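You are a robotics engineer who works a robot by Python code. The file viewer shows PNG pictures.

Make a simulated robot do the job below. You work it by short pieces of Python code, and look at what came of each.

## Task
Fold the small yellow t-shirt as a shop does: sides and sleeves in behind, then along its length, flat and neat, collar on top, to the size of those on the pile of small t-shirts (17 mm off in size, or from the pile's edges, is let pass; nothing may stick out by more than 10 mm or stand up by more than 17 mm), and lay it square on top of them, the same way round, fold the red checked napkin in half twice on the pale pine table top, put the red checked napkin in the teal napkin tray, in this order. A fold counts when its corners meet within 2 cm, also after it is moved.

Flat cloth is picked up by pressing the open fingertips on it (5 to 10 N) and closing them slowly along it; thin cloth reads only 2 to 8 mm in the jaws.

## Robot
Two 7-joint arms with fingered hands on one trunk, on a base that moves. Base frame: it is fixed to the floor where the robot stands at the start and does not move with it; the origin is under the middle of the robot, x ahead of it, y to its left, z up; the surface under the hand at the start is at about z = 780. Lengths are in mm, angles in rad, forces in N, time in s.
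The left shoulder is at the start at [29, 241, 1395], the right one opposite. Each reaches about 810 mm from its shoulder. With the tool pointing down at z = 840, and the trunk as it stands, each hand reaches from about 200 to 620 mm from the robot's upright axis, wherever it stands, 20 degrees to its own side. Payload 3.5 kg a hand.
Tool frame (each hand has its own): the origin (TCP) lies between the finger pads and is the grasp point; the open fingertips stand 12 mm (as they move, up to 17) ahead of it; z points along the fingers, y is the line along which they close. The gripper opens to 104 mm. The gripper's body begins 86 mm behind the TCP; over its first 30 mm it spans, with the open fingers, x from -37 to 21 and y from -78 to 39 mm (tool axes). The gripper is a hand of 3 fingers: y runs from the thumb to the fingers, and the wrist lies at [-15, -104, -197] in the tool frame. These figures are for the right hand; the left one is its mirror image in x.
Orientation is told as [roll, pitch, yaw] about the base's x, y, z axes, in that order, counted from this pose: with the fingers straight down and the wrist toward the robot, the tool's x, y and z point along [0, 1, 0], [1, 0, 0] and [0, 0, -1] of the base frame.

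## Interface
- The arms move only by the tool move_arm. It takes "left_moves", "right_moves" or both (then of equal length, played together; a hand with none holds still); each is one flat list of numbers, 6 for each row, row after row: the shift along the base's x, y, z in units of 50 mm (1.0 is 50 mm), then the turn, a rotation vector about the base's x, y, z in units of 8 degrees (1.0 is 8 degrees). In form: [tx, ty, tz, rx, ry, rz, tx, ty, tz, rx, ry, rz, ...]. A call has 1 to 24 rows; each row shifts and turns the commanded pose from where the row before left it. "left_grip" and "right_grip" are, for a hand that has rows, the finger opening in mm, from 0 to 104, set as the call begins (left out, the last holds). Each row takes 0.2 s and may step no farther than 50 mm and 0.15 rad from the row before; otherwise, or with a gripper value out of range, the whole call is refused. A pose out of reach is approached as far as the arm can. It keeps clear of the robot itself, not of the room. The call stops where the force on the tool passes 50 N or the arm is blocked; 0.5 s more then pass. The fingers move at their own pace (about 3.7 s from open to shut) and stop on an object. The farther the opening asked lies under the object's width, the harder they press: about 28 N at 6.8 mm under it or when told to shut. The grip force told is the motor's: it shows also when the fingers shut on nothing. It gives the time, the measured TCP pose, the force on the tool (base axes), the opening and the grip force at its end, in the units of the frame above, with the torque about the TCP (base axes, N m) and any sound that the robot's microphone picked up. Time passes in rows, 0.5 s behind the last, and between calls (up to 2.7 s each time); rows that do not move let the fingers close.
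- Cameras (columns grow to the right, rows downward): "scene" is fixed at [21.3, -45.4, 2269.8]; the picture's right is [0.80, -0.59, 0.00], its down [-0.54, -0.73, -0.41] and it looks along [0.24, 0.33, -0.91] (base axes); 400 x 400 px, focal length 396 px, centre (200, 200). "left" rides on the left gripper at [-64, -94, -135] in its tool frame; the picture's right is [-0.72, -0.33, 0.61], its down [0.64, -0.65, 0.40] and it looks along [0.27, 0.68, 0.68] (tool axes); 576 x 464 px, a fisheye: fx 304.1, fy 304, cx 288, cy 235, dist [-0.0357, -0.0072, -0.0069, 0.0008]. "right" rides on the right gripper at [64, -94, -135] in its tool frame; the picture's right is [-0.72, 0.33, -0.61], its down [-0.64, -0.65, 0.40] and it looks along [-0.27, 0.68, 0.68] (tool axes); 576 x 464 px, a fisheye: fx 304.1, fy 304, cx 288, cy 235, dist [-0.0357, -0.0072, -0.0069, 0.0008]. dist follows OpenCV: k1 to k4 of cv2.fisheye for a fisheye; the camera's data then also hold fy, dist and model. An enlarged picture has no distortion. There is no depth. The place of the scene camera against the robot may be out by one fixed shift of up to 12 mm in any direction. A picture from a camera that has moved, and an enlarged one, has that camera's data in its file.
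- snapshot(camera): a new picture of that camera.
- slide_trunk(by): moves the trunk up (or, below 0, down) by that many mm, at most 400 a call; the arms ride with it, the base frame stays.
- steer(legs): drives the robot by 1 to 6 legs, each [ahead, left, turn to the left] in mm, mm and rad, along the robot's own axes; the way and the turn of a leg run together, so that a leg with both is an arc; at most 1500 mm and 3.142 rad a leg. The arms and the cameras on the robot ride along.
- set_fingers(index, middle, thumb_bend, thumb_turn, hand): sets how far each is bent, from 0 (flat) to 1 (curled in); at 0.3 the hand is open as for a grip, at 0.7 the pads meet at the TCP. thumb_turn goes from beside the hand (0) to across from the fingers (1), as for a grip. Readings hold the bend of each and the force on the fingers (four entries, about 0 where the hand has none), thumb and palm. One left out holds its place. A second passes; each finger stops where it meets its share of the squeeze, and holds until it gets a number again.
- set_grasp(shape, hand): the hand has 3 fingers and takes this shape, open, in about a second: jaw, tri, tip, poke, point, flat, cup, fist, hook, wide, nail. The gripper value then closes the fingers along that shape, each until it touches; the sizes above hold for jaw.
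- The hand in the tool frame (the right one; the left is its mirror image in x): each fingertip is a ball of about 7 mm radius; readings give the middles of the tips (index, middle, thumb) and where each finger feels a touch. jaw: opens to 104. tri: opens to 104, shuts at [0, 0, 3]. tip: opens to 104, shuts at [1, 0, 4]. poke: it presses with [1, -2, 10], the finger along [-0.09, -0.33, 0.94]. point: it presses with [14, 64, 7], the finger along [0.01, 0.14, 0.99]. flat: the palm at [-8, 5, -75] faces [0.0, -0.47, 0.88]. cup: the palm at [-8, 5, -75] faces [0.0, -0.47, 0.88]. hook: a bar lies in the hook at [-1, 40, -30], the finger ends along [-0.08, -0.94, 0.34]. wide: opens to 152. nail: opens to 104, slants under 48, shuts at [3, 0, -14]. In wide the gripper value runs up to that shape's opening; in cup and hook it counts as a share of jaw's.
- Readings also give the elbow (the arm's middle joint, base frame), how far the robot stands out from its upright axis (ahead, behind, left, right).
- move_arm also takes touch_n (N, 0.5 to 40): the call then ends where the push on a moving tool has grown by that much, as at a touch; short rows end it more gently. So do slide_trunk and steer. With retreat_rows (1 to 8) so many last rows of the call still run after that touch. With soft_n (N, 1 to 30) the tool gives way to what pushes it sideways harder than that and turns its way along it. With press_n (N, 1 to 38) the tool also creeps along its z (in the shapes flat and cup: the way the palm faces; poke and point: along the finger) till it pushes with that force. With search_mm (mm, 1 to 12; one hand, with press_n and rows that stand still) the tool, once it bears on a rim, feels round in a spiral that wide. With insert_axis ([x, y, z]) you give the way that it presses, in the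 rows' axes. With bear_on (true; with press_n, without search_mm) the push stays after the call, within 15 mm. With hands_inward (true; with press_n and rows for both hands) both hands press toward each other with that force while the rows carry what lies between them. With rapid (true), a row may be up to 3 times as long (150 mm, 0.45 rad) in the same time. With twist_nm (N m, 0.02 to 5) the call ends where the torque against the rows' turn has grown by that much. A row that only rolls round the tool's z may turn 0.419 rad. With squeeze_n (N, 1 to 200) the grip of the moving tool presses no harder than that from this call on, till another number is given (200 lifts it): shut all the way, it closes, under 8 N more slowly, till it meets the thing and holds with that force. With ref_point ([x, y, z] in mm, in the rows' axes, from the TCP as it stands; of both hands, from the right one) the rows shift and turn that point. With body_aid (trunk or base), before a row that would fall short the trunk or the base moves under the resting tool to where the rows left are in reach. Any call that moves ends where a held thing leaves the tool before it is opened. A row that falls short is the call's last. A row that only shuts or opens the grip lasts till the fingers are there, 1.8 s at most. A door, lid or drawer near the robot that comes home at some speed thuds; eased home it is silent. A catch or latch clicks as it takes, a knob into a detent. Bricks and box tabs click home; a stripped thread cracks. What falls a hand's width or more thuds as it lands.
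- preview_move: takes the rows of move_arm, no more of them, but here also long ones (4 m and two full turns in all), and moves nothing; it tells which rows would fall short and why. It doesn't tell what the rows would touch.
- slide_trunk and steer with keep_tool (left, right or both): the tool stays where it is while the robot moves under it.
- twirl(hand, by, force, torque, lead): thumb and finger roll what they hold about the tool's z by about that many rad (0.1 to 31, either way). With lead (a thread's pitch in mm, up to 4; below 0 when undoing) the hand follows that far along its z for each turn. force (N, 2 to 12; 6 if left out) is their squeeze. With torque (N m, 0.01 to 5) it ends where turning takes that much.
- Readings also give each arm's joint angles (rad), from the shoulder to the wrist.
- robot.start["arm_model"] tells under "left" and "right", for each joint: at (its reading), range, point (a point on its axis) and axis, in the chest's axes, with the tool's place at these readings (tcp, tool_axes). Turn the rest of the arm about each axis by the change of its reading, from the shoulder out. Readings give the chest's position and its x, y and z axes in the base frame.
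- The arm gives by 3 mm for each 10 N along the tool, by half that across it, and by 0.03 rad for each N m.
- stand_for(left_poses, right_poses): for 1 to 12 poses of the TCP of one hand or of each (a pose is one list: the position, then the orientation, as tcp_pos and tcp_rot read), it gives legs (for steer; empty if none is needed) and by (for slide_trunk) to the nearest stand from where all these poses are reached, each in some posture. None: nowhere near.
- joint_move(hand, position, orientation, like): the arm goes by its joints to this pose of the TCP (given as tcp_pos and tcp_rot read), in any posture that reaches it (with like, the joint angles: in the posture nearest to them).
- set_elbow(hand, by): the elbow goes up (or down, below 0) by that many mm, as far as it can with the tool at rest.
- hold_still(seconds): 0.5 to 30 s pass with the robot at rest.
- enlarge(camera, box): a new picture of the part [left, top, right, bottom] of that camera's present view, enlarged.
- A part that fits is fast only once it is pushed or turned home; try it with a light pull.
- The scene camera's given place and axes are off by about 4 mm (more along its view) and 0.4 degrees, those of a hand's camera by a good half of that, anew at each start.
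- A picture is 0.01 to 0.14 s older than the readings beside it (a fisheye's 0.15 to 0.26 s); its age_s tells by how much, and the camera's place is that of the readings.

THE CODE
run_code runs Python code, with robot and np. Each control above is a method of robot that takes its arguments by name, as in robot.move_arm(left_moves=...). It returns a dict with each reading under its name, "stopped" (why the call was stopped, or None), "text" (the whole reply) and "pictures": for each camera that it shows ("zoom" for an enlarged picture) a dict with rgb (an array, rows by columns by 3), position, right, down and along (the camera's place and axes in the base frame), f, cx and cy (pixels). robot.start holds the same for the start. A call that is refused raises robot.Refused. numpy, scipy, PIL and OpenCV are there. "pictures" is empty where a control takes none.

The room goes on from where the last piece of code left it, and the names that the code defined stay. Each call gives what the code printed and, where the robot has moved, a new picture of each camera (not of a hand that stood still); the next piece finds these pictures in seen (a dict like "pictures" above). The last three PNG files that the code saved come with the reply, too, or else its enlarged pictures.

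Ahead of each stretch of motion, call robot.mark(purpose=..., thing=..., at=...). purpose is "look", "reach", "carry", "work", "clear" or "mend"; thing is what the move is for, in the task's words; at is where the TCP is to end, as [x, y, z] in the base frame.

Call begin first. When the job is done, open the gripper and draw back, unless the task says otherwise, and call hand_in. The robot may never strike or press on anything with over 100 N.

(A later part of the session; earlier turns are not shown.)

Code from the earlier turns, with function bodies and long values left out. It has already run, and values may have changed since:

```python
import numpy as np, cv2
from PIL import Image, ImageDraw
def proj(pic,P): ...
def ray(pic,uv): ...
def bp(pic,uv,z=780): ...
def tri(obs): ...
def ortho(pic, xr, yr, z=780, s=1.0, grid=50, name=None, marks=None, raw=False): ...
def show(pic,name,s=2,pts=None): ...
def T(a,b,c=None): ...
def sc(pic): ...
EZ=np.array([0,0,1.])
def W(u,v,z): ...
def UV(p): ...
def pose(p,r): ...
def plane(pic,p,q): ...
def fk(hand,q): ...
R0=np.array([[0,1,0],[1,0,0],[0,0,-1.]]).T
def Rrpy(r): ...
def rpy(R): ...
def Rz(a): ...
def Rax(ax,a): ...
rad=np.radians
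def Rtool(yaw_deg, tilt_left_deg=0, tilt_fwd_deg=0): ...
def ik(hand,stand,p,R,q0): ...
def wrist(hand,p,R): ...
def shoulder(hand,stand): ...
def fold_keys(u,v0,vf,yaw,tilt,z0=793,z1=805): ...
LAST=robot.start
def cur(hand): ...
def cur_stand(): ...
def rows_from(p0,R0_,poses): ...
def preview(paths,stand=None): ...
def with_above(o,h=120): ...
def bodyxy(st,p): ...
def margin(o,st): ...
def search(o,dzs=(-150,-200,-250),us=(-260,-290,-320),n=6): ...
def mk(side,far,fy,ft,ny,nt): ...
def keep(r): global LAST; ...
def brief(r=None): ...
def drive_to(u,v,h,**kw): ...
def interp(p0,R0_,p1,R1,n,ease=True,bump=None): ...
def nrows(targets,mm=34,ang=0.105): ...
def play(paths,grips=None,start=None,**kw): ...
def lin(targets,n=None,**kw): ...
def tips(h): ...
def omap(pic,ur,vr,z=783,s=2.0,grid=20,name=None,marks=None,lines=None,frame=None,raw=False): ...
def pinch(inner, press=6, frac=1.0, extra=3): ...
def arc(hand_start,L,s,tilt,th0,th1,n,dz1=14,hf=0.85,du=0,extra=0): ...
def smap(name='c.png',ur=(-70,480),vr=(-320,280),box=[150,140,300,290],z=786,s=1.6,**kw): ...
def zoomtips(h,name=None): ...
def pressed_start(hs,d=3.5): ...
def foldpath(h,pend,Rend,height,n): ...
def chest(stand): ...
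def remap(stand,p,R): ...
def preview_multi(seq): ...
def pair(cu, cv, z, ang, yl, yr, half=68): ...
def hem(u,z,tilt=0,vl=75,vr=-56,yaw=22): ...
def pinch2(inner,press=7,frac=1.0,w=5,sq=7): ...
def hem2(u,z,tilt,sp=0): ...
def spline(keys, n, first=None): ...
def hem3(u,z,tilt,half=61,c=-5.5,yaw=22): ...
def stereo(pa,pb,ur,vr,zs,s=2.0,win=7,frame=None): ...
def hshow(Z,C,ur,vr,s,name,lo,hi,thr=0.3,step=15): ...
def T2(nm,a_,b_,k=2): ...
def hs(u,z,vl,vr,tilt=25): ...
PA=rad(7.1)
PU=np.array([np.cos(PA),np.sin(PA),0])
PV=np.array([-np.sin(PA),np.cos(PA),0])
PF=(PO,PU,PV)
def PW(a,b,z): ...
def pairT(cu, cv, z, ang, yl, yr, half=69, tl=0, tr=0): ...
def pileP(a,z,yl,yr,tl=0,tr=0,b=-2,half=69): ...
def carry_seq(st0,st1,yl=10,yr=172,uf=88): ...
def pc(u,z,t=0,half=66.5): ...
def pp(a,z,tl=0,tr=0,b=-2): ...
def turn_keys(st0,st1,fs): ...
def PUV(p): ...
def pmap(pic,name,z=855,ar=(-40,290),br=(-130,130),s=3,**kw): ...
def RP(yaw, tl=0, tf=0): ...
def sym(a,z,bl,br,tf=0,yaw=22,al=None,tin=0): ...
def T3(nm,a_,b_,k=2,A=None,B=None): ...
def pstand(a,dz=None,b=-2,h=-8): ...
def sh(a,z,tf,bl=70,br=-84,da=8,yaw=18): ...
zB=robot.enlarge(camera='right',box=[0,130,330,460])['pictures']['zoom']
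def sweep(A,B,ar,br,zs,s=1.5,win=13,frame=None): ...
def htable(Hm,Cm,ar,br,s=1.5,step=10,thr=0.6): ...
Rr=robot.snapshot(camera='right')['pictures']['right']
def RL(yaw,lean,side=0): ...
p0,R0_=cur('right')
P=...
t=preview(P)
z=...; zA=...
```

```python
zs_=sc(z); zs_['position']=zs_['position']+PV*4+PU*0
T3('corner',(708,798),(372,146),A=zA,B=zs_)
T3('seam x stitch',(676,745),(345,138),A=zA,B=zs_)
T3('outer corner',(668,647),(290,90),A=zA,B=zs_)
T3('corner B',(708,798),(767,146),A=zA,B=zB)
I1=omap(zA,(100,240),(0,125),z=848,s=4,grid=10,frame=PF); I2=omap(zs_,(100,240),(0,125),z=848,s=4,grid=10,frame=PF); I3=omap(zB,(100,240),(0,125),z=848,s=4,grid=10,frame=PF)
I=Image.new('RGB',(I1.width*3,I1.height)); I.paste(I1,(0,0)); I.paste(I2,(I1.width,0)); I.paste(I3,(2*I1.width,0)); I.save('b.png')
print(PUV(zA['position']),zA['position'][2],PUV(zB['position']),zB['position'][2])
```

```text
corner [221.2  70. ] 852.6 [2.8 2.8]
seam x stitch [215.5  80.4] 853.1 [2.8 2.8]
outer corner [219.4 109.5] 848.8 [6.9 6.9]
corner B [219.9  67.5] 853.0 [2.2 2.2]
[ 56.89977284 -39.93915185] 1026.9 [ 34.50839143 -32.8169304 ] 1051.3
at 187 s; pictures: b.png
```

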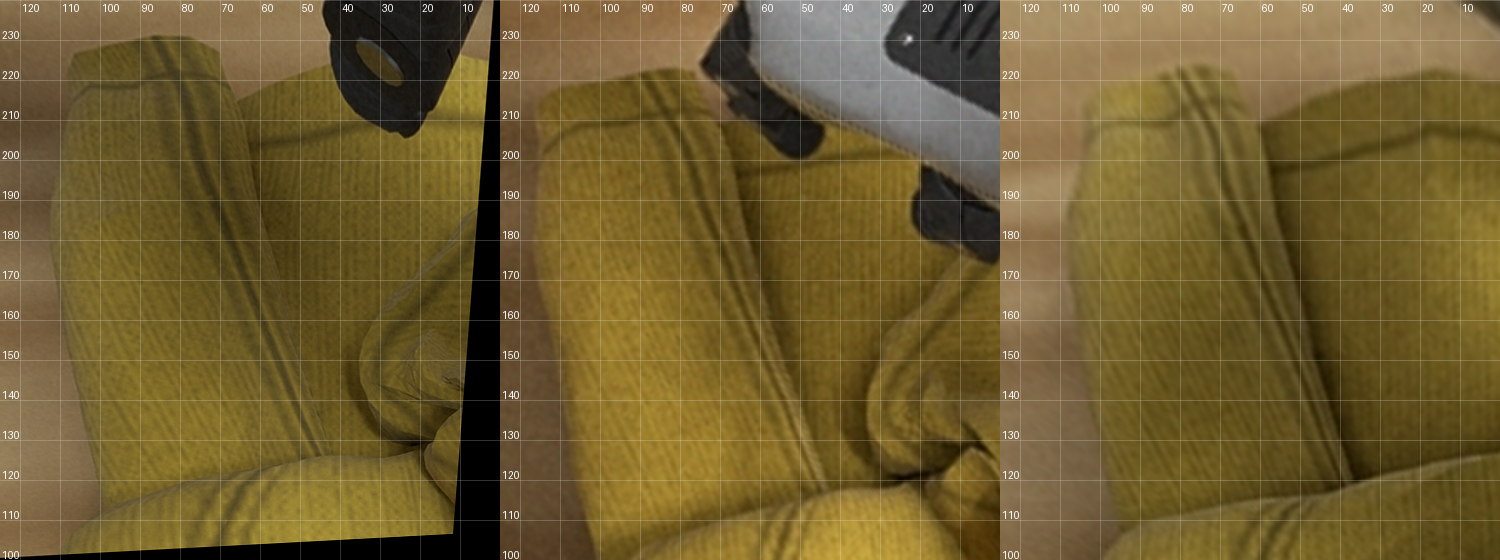

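```python
robot.mark(purpose='mend',thing='small yellow t-shirt',at=[float(x) for x in PW(186,29,858)])
P=spline([{'right':(PW(187,62,895),RL(55,-3))},{'right':(PW(188,73,872),RL(55,0))},{'right':(PW(188,73,858),RL(55,0))}],6)
t=preview(P); print(t)
if 'every row' in t:
    r=play(P,grips={'right':4})
    brief(); print(LAST['right_finger forces'],[(PUV(t).round(0),round(t[2])) for t in tips('right')])
    zC=robot.enlarge(camera='right',box=[150,200,350,400])['pictures']['zoom']; show(zC,'a.png')
```

```text
every row is in reach
t 188.6 stopped: None stand [-405.9 -222.5   -7.9 -205. ]
  left uv [  18.6 -211.8] z 883.6 rot [ 12.1 -32.8 -14.6] F [-0.1, 0.1, -2.4] w 1.8 gf 8.7 elbow [-146.  139.] 966.0 q [ 0.68  0.62 -1.43  2.34 -0.57 -1.43  1.14]
  right uv [ 189.1 -232.4] z 858.6 rot [ 0.   0.  62.5] F [0.6, -0.2, 0.1] w 3.7 gf 0.1 elbow [ -97. -485.] 1054.0 q [ 1.21  0.01 -1.11  1.    0.99 -1.   -0.14]
[0.1, 0.1, 0.1, 0.1, 0.0, 0.1] [(array([186.,  82.]), 856), (array([200.,  74.]), 855), (array([183.,  68.]), 856)]
at 189 s; pictures: scene, right, a.png
```

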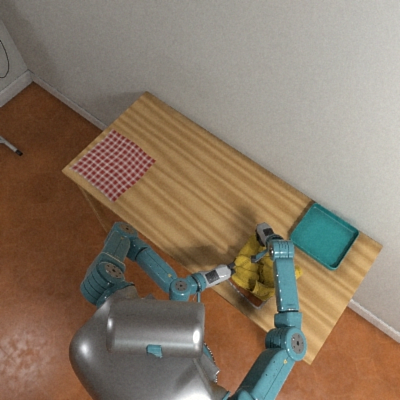

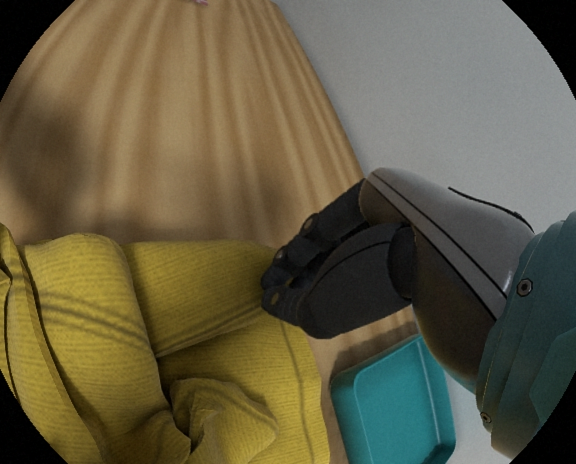

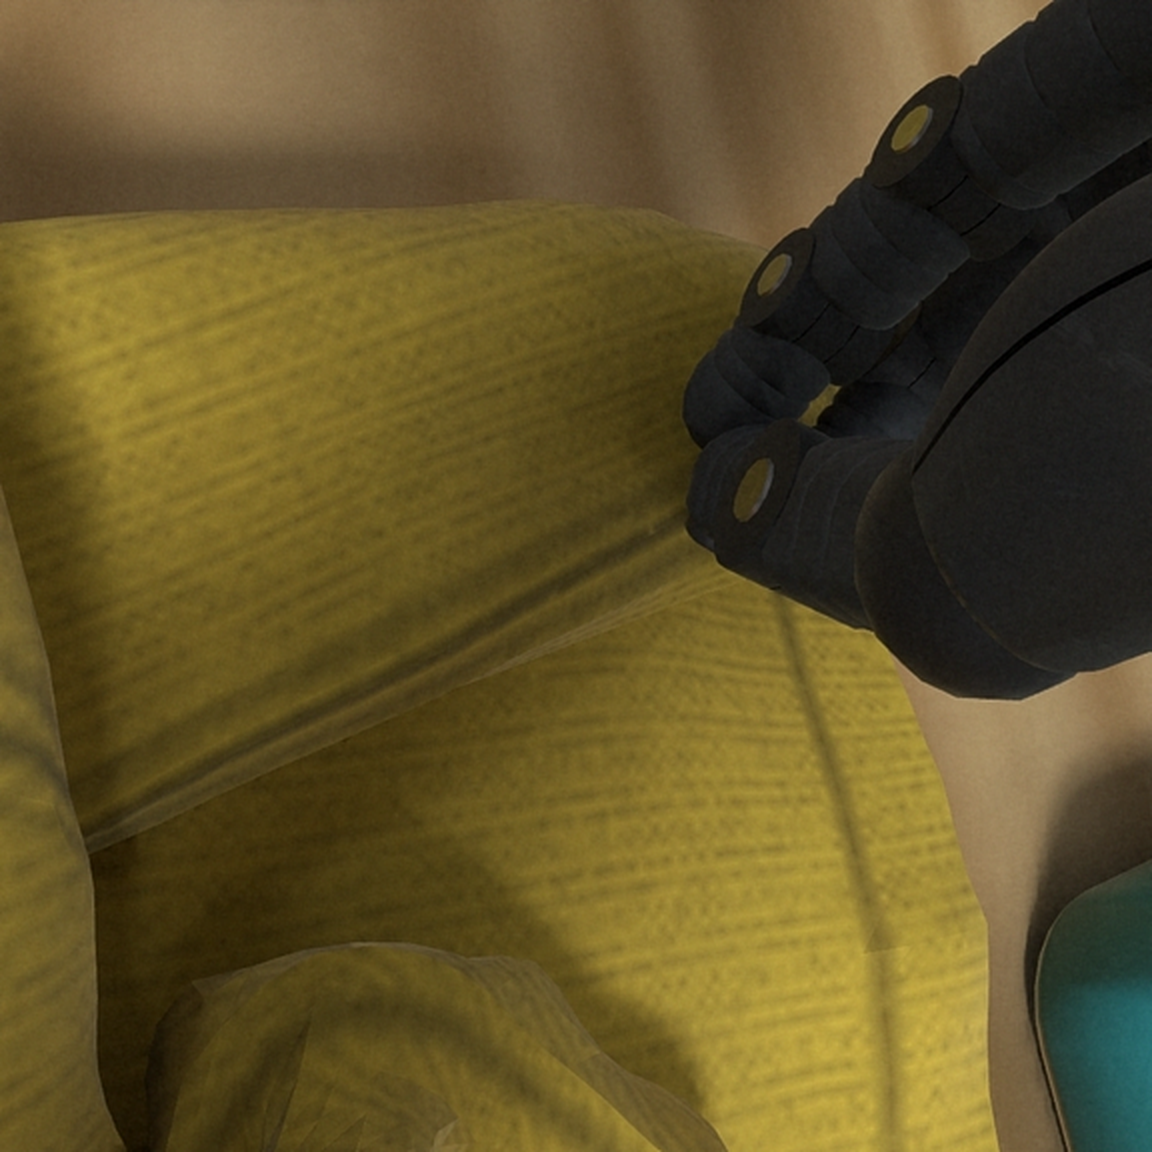

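```python
zD=zC
P={'right':[(PW(188,73,854.5),RL(55,0))]+[(PW(188-0.4*i,73-6*i,854.5+0.2*i),RL(55-1.5*i,0)) for i in range(1,5)]}
r=play(P)
brief(); print(LAST['right_finger forces'])
zC=robot.enlarge(camera='right',box=[150,200,350,400])['pictures']['zoom']; show(zC,'a.png')
def side(pics,ar,br,z,name,s=4,frame=None):
    Is=[omap(p,ar,br,z=z,s=s,grid=10,frame=frame or PF) for p in pics]
    I=Image.new('RGB',(Is[0].width*len(Is),Is[0].height))
    for i,x in enumerate(Is): I.paste(x,(i*x.width,0))
    I.save(name)
side([zD,zC],(100,240),(-10,125),845,'b.png')
```

```text
t 190.1 stopped: None stand [-405.9 -222.5   -7.9 -205. ]
  left uv [  18.6 -211.6] z 883.5 rot [ 12.1 -32.8 -14.6] F [-0.2, 0.2, -2.6] w 1.8 gf 9.5 elbow [-146.  139.] 966.0 q [ 0.68  0.62 -1.43  2.34 -0.57 -1.43  1.14]
  right uv [ 184.7 -256.9] z 854.9 rot [-0.1 -0.2 55.9] F [-0.2, 0.0, -0.3] w 4.4 gf 0.1 elbow [-105. -510.] 1043.0 q [ 1.17  0.1  -1.11  1.14  0.89 -1.02  0.04]
[0.0, 0.0, 0.1, 0.0, 0.0, 0.0]
at 190 s; pictures: scene, right, a.png, b.png
```

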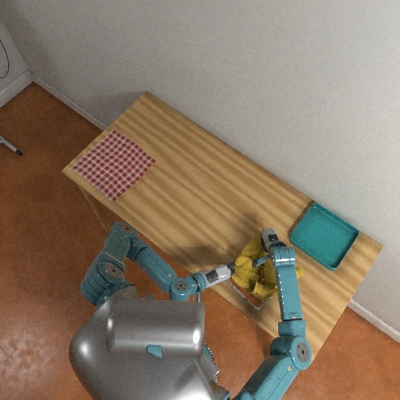

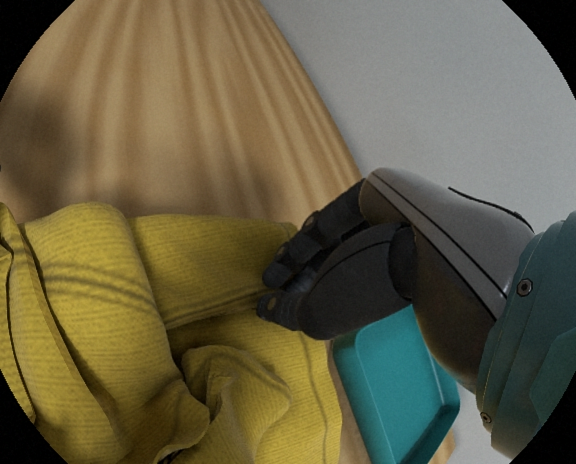

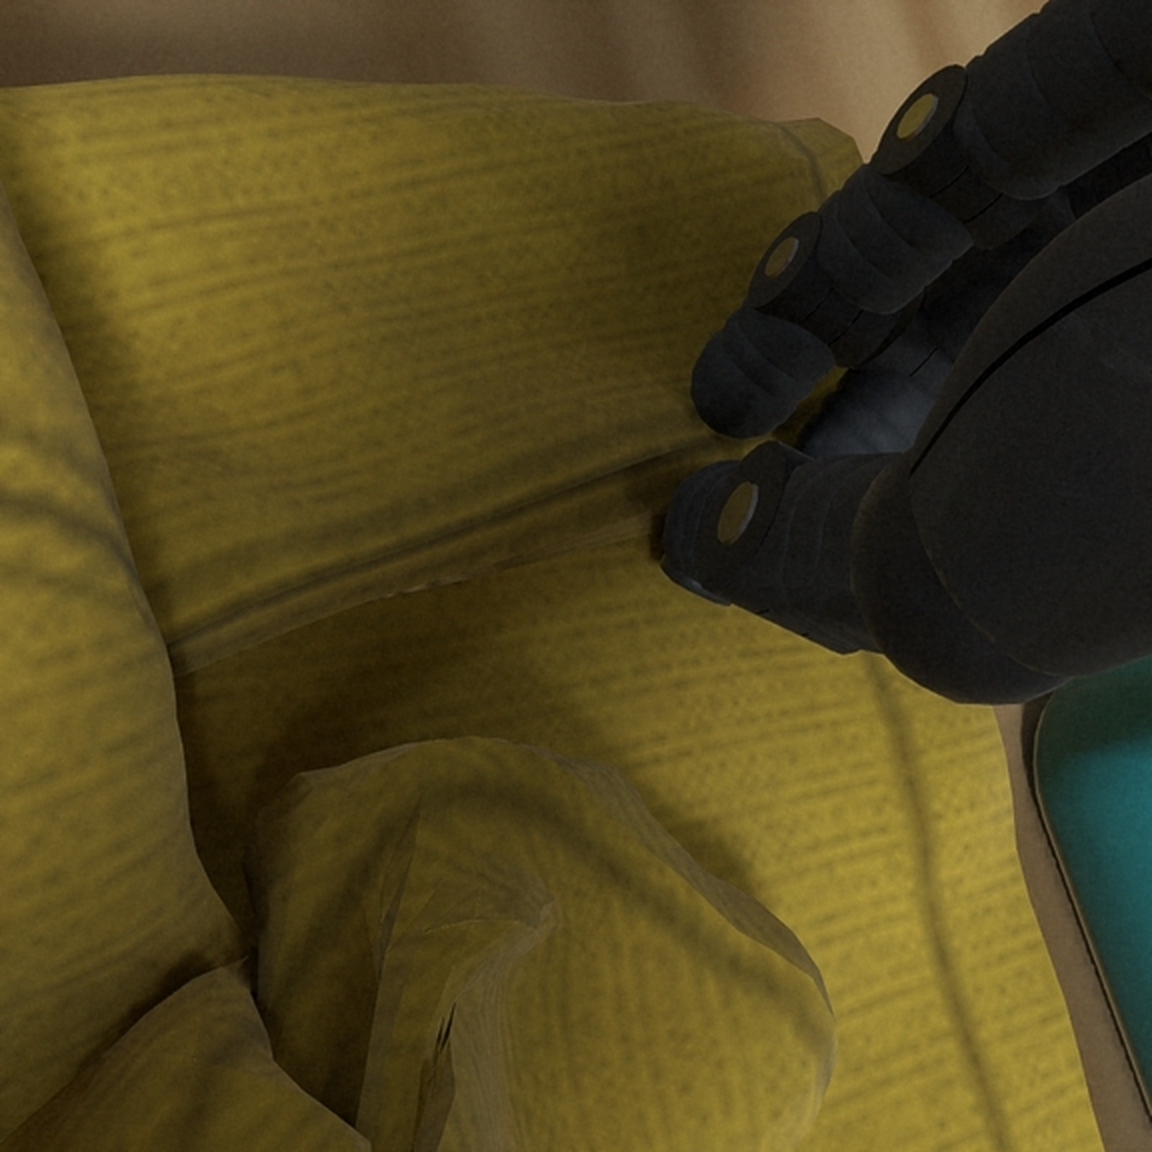

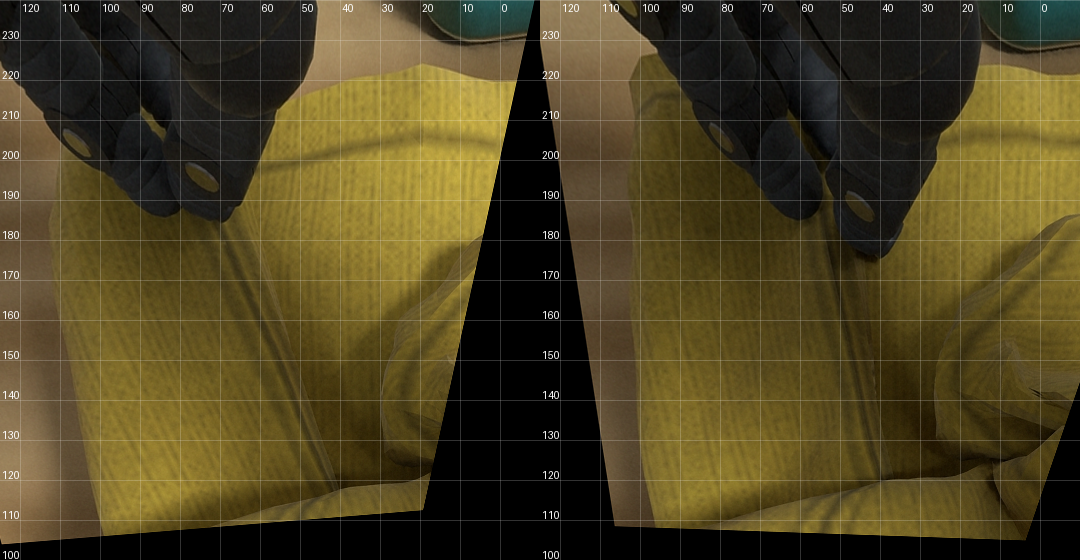

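```python
zD=zC
P={'right':[(PW(187,48.5,854),RL(49,6))]+[(PW(187-0.3*i,48.5-6.5*i,854+0.15*i),RL(49-1.0*i,min(12,6+3*i))) for i in range(1,5)]}
t=preview(P); print(t)
r=play(P)
brief(); print(LAST['right_finger forces'])
zC=robot.enlarge(camera='right',box=[140,160,360,380])['pictures']['zoom']; show(zC,'a.png')
z=robot.enlarge(camera='scene',box=[225,220,315,310])['pictures']['zoom']
side([zD,zC,sc(z)],(100,240),(-10,125),850,'b.png',s=3.5)
```

```text
every row is in reach
t 191.7 stopped: None stand [-405.9 -222.5   -7.9 -205. ]
  left uv [  18.6 -211.8] z 883.5 rot [ 12.1 -32.8 -14.6] F [-0.4, -0.1, -2.4] w 1.8 gf 9.2 elbow [-146.  139.] 966.0 q [ 0.68  0.62 -1.43  2.34 -0.57 -1.43  1.14]
  right uv [ 179.7 -282.6] z 854.8 rot [ 0.  12.1 52.2] F [1.2, 1.0, -1.0] w 4.6 gf 0.2 elbow [ -90. -489.] 1067.0 q [ 1.26  0.02 -1.12  0.97  0.94 -1.2   0.04]
[0.0, 0.0, 0.0, 0.0, 0.1, 0.0]
at 192 s; pictures: scene, right, a.png, b.png
```

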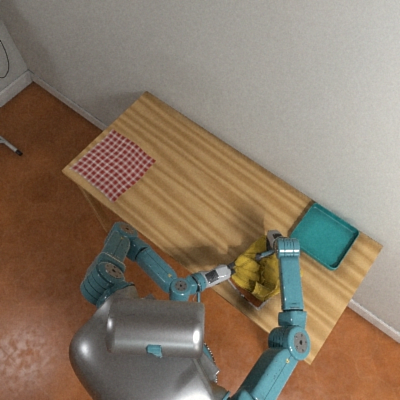

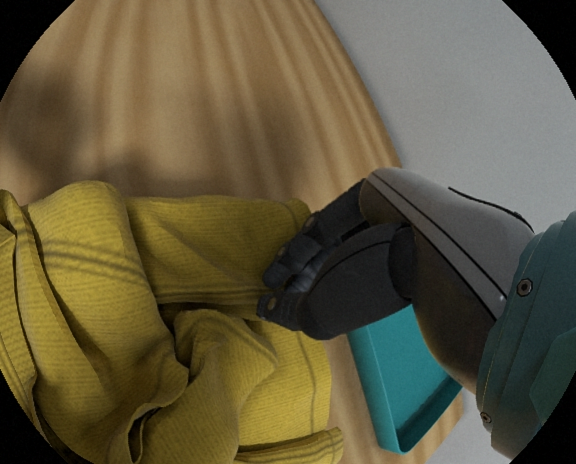

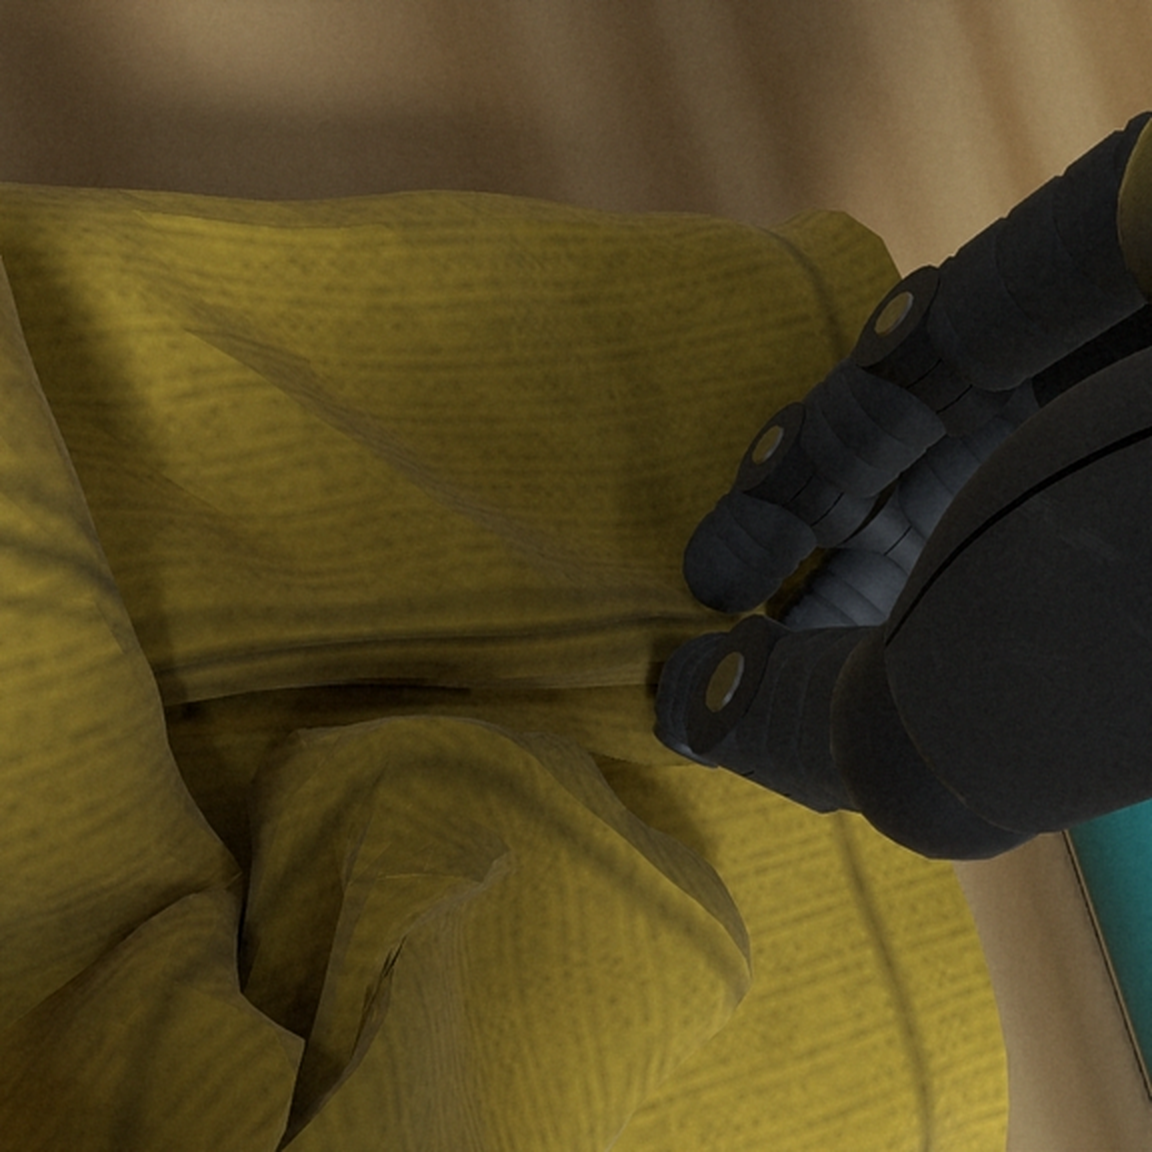

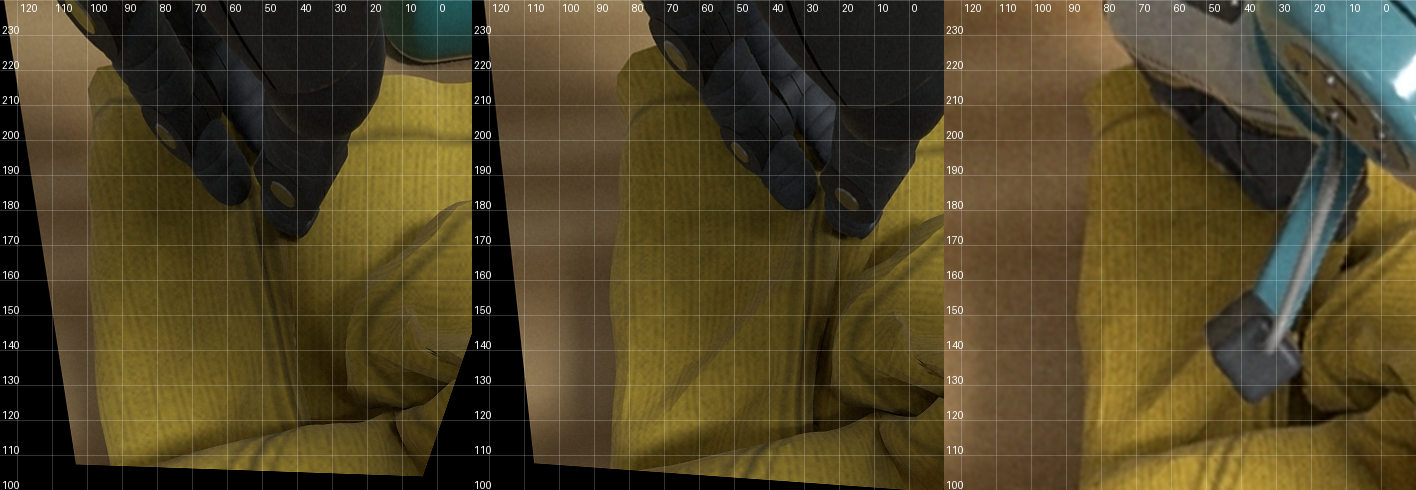

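```python
robot.mark(purpose='mend',thing='small yellow t-shirt',at=[float(x) for x in PW(188,-30,855)])
P=spline([{'right':(PW(186,22,876),RL(44,10))},{'right':(PW(188,-35,892),RL(34,4))},{'right':(PW(188,-86,884),RL(25,0))}],7)
t=preview(P); print(t)
r=play(P)
brief()
zC=robot.enlarge(camera='right',box=[130,160,370,400])['pictures']['zoom']; show(zC,'a.png')
RA=robot.snapshot(camera='right')['pictures']['right']
pmap(RA,'m.png',z=848,ar=(60,250),br=(-140,120))
z=robot.enlarge(camera='scene',box=[225,220,315,310])['pictures']['zoom']; show(z,'s.png',s=2)
```

```text
every row is in reach
t 193.6 stopped: None stand [-405.9 -222.5   -7.9 -204.5]
  left uv [  18.6 -211.7] z 883.5 rot [ 12.1 -32.8 -14.6] F [-0.5, -0.1, -2.9] w 1.8 gf 9.1 elbow [-146.  139.] 966.0 q [ 0.68  0.62 -1.43  2.33 -0.57 -1.43  1.14]
  right uv [ 167.  -390.9] z 883.8 rot [ 0.1  0.2 32.2] F [0.5, 0.2, 0.0] w 4.4 gf 0.1 elbow [-144. -610.] 1041.0 q [ 1.11  0.45 -1.04  1.55  0.73 -1.19  0.5 ]
at 194 s; pictures: scene, right, a.png, m.png, s.png
```

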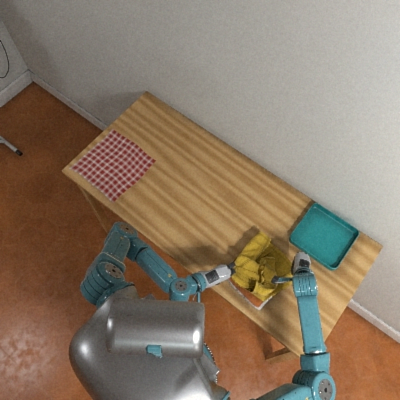

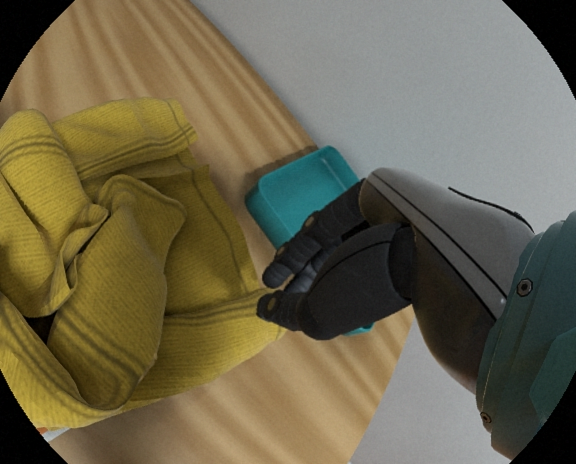

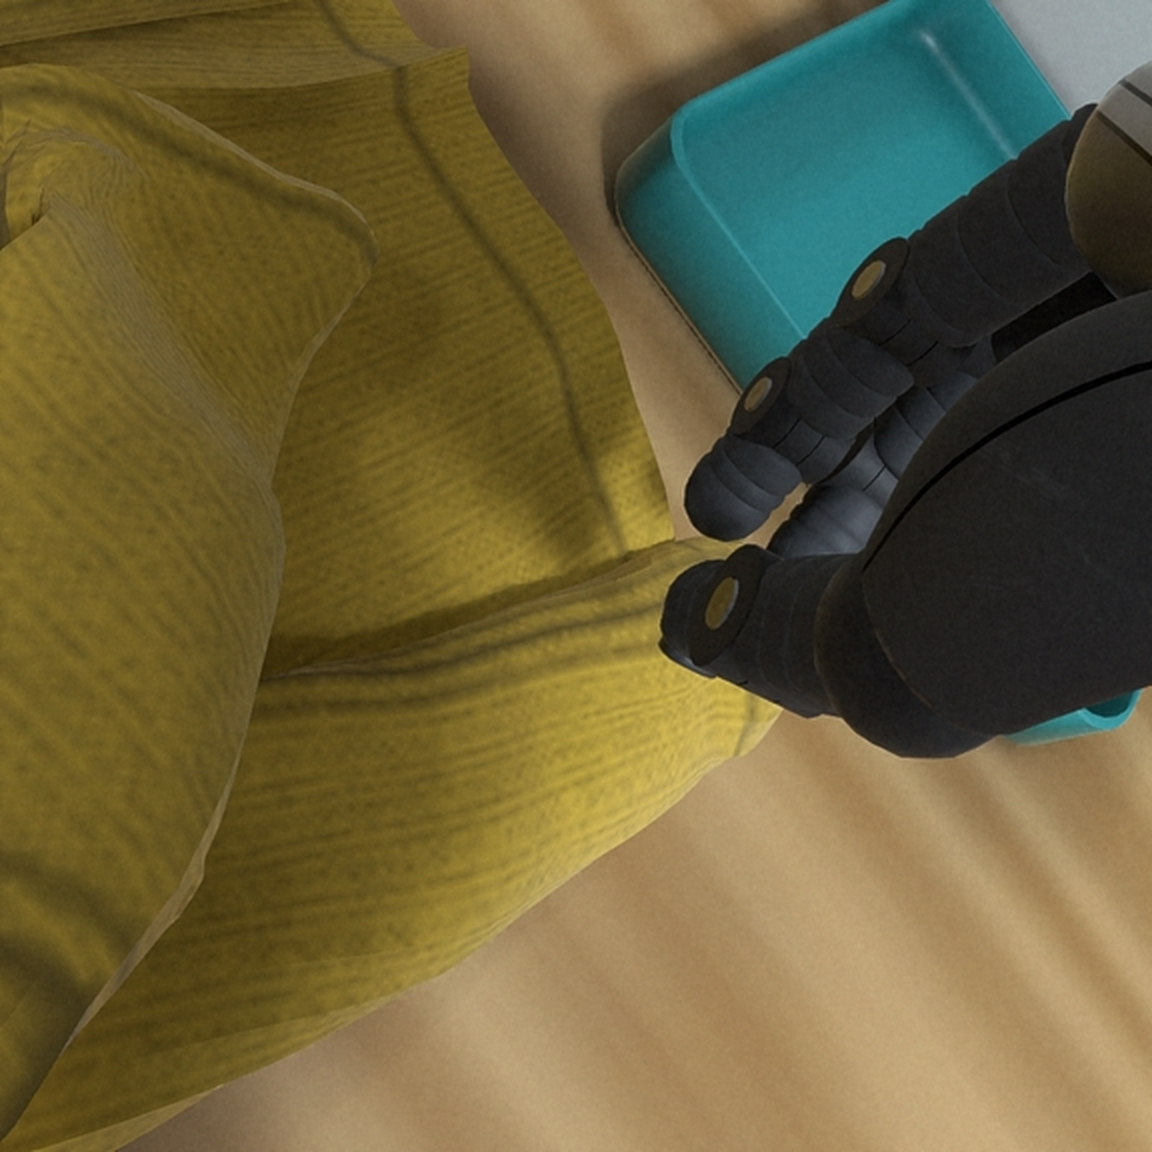

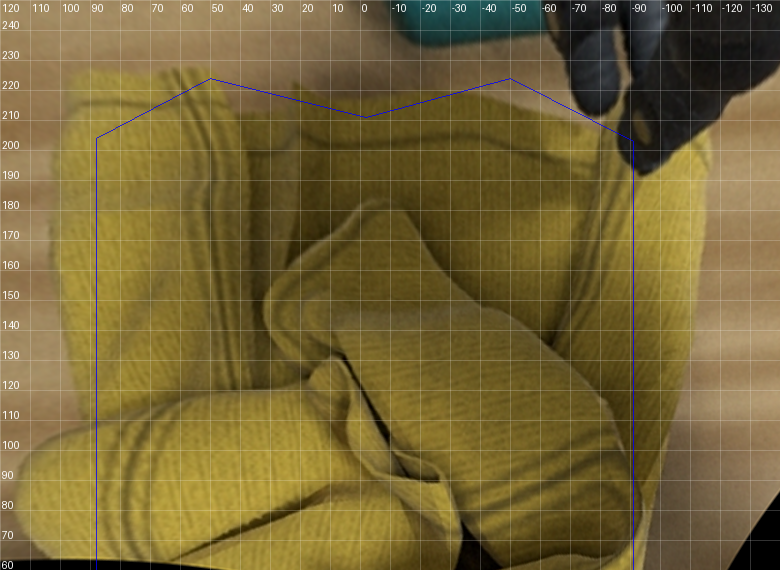

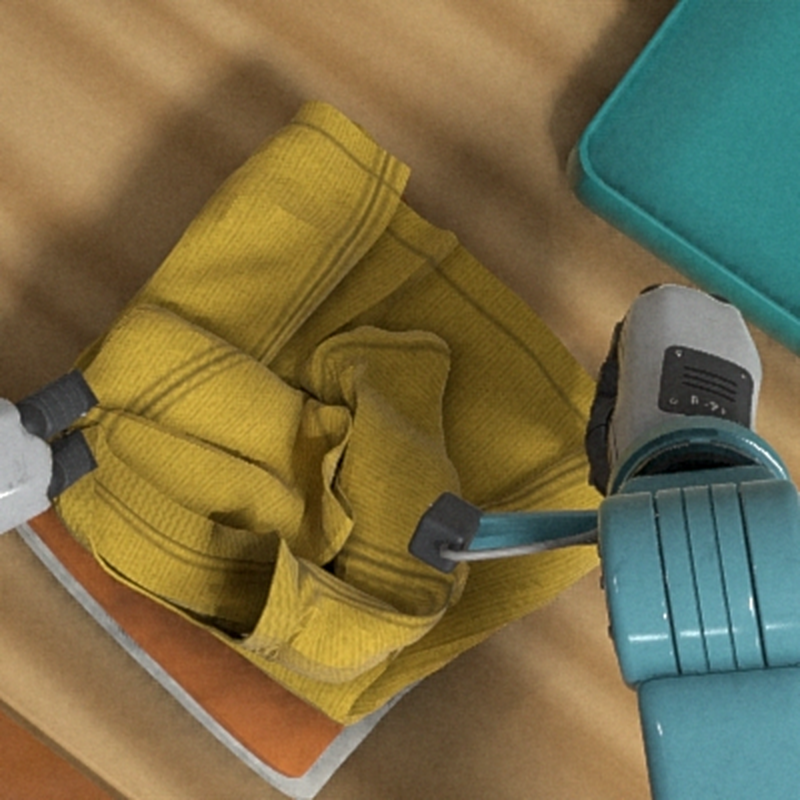

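```python
pmap(sc(z),'m.png',z=850,ar=(-20,250),br=(-140,130))
```

```text
at 194 s; pictures: m.png
```

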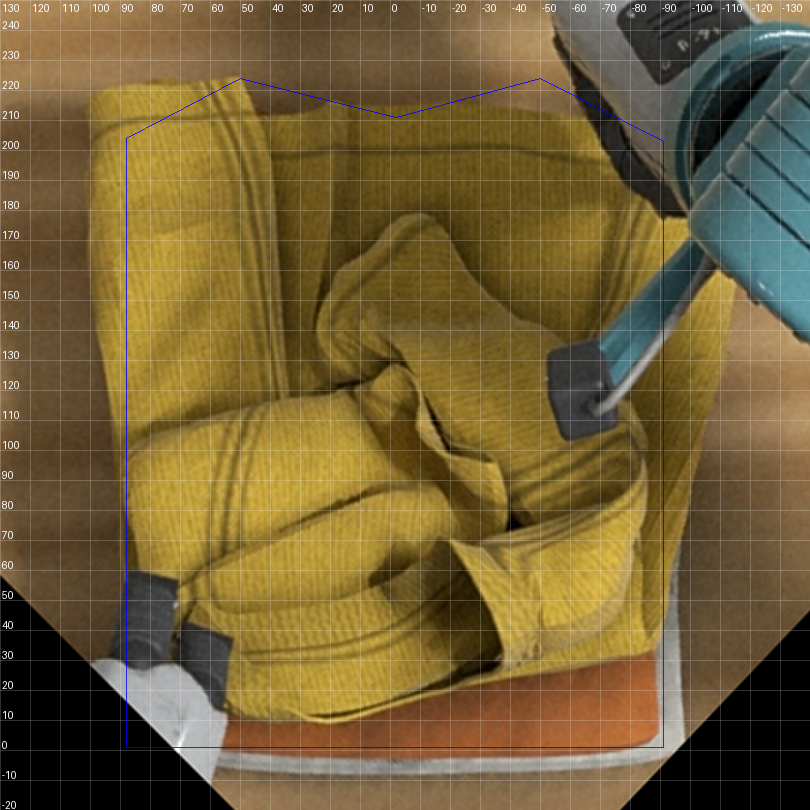

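```python
zA=robot.enlarge(camera='right',box=[150,230,320,400])['pictures']['zoom']
robot.mark(purpose='mend',thing='small yellow t-shirt',at=[float(x) for x in PW(186,-86,854)])
P=lin({'right':(PW(186,-88,876),RL(68,8))},6)
t=preview(P); print(t)
if 'every row' in t:
    r=play(P,grips={'right':22})
    brief(); print([(PUV(t).round(0),round(t[2])) for t in tips('right')])
    zB=robot.enlarge(camera='right',box=[150,200,350,400])['pictures']['zoom']; show(zB,'a.png')
    ar,br=(125,225),(-125,-35)
    Hm,Cm=sweep(zA,zB,ar,br,np.arange(820,880,0.5),s=3,win=16); htable(Hm,Cm,ar,br,s=3,step=5,thr=0.4)
    side([zA,zB],ar,br,845,'b.png',s=6)
```

```text
every row is in reach
t 195.2 stopped: None stand [-405.9 -222.5   -7.9 -204.5]
  left uv [  18.6 -211.8] z 883.5 rot [ 12.1 -32.8 -14.6] F [-0.3, 0.3, -2.4] w 1.8 gf 8.6 elbow [-146.  139.] 966.0 q [ 0.68  0.62 -1.43  2.33 -0.57 -1.43  1.14]
  right uv [ 165.  -392.2] z 875.9 rot [-0.2  7.8 75.1] F [0.6, 0.8, -0.2] w 22.0 gf 0.1 elbow [-114. -585.] 1070.0 q [ 1.25  0.35 -1.06  1.15  1.29 -1.24 -0.55]
[(array([187., -70.]), 870), (array([204., -75.]), 869), (array([ 179., -106.]), 876)]
      -40  -45  -50  -55  -60  -65  -70  -75  -80  -85  -90  -95 -100 -105 -110 -115 -120
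 220    .    .    .  846    .    .    .    .  820    .    .    .    .    .    .    .    .
 215    .    .  846  847  879  839    .    .    .    .  864    .    .    .    .    .    .
 210    .    .    .  849    .    .    .    .    .  842  865    .    .    .    .    .  834
 205    .    .    .    .    .  820  842  830  831  843  844    .    .    .    .    .    .
 200  832  878    .  822  822  828  842  831  832  845  845  865    .    .  866  866  843
 195  857  858  830  856  829  829  865  833  875  875  866  867    .    .    .    .  865
 190  856  856  830  857  836  843  835  820  846  843    .  869    .    .  827    .    .
 185  855  855  853  852  850  849  835  820  847  844    .  832    .  820  836  844    .
 180  852  820  828  827  828  849  820  821  845  860  860    .    .  820  829  845  845
 175  851  852  827  850  835  866  836  823  845  860  861  861    .  830  847  846  846
 170  850  850  826  849  849  849  838    .  859  861  861  838  853  831  848  846  846
 165  849  849  849  848  848  848  850    .  859  860  830  838  860    .    .  844    .
 160  848  848  848  848  848  848  850  847  859  860  839  860  832    .    .  844    .
 155  847  847  847  847  847  847  848  848  860  861  847  846  831    .    .  846    .
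 150    .  847  847  847  847  847  846  858  860  861  862  831  830  842    .  847    .
 145  856    .    .  870  846  847  844  859  860  861  862  862  842  852    .    .    .
 140    .    .    .  869    .    .  844  859  860  860  861  875  860    .    .    .    .
 135    .    .    .  870    .    .  858  858  830  820  828    .  860    .  851    .    .
 130    .    .    .    .    .    .  856  855  855  829  838    .    .  830  852    .    .
at 195 s; pictures: scene, right, a.png, b.png
```

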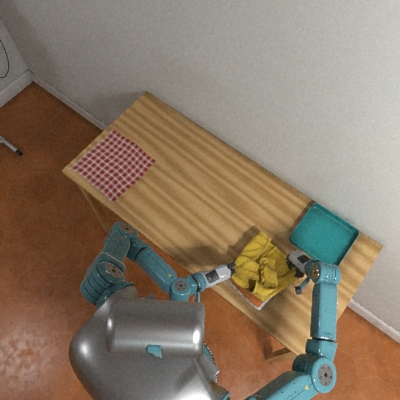

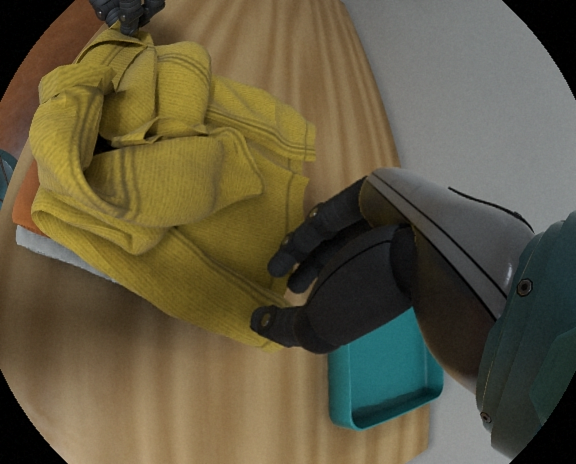

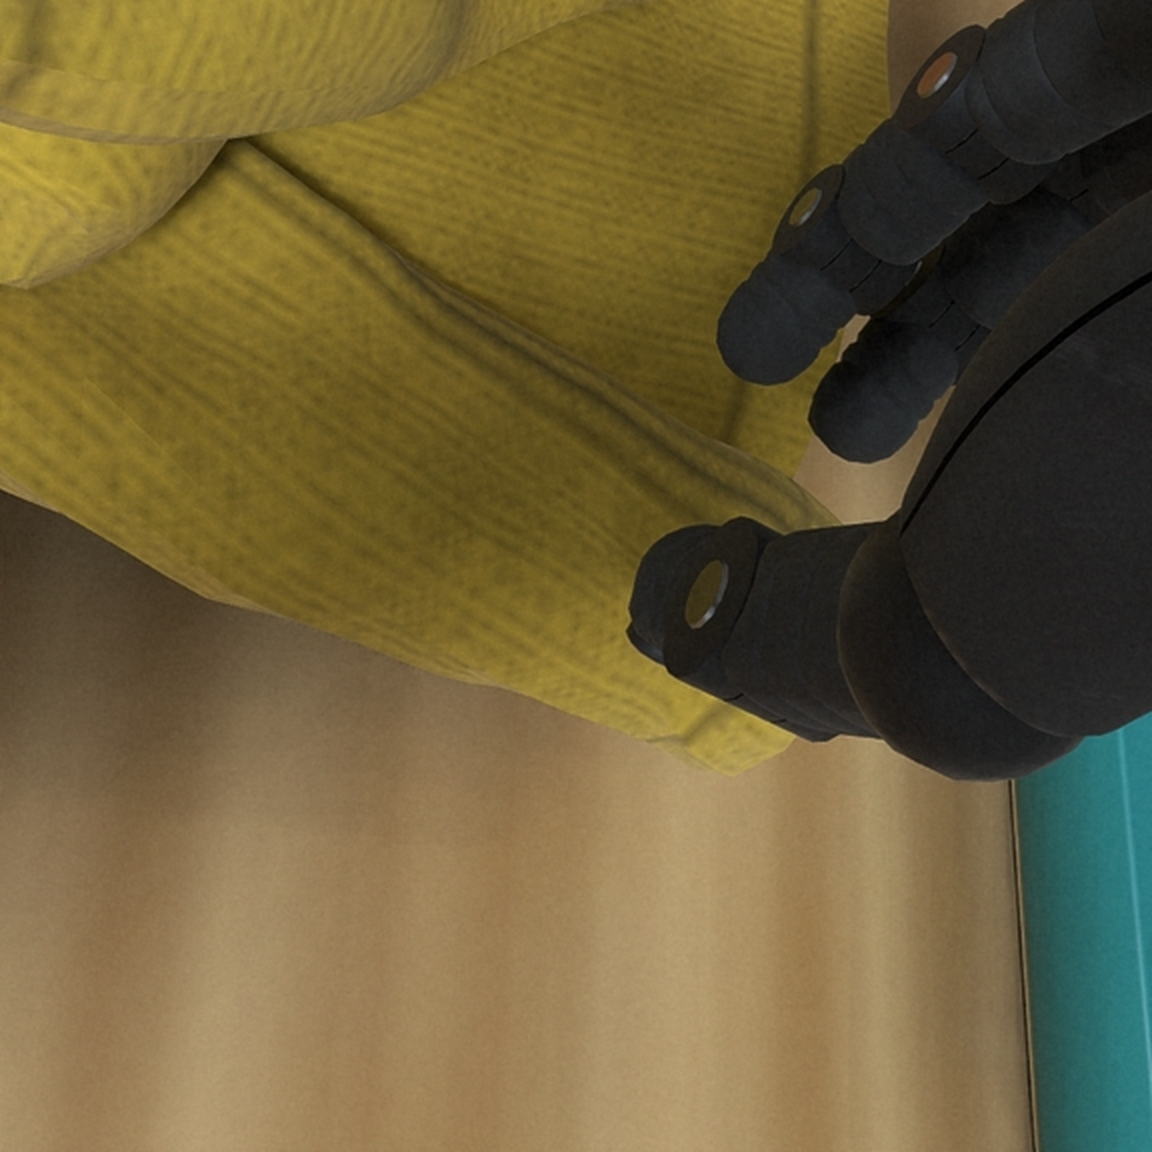

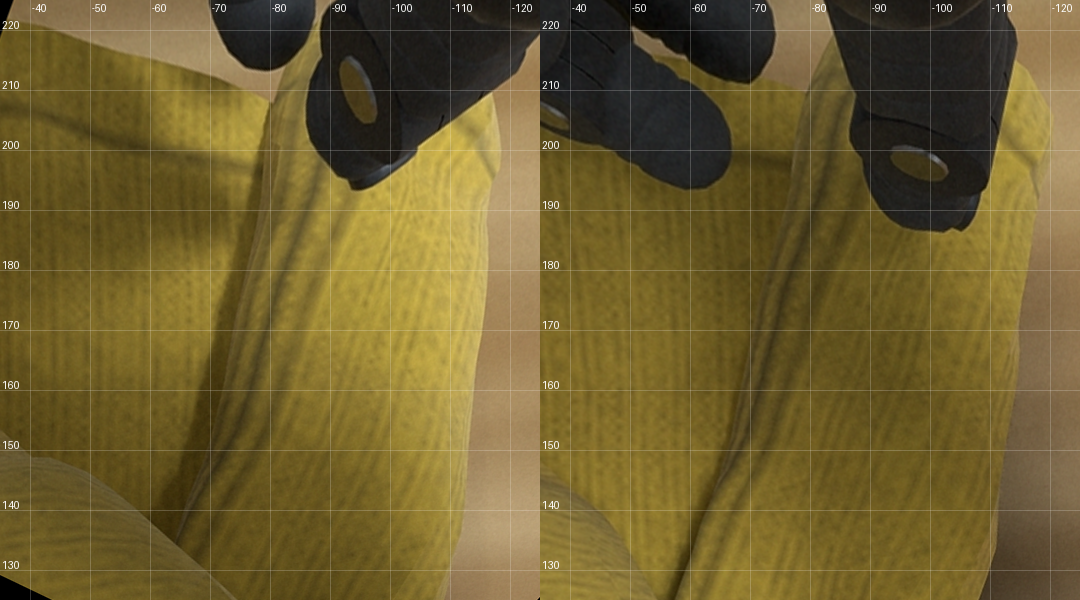

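```python
Rg=RL(72,0)
P=lin({'right':(PW(180,-86,858),Rg)},3)
r=play(P); print(LAST['right_contact_force'],[(PUV(t).round(0),round(t[2])) for t in tips('right')])
zoomtips('right','b.png')
p0=PW(180,-86,858); d=Rg[:,1]
P={'right':[(p0+d*min(7,2.2*(i+1)),Rg) for i in range(5)]}
r=play(P,grips={'right':0},squeeze_n=8)
brief()
zC=robot.enlarge(camera='right',box=[170,210,340,380])['pictures']['zoom']; show(zC,'a.png')
```

```text
[0.6, 0.1, -0.4] [(array([181., -67.]), 855), (array([198., -72.]), 855), (array([ 175., -105.]), 857)]
t 197.6 stopped: None stand [-405.9 -222.5   -7.9 -205.3]
  left uv [  18.5 -211.7] z 883.5 rot [ 12.1 -32.8 -14.6] F [-0.4, 0.3, -2.6] w 1.8 gf 8.4 elbow [-146.  139.] 965.0 q [ 0.68  0.62 -1.43  2.34 -0.57 -1.43  1.14]
  right uv [ 162.3 -383. ] z 857.5 rot [ 0.2 -0.2 78.9] F [-0.1, -0.2, 0.0] w 0.0 gf 7.4 elbow [-127. -594.] 1051.0 q [ 1.17  0.38 -1.03  1.17  1.4  -1.12 -0.7 ]
at 198 s; pictures: scene, right, b.png, a.png
```

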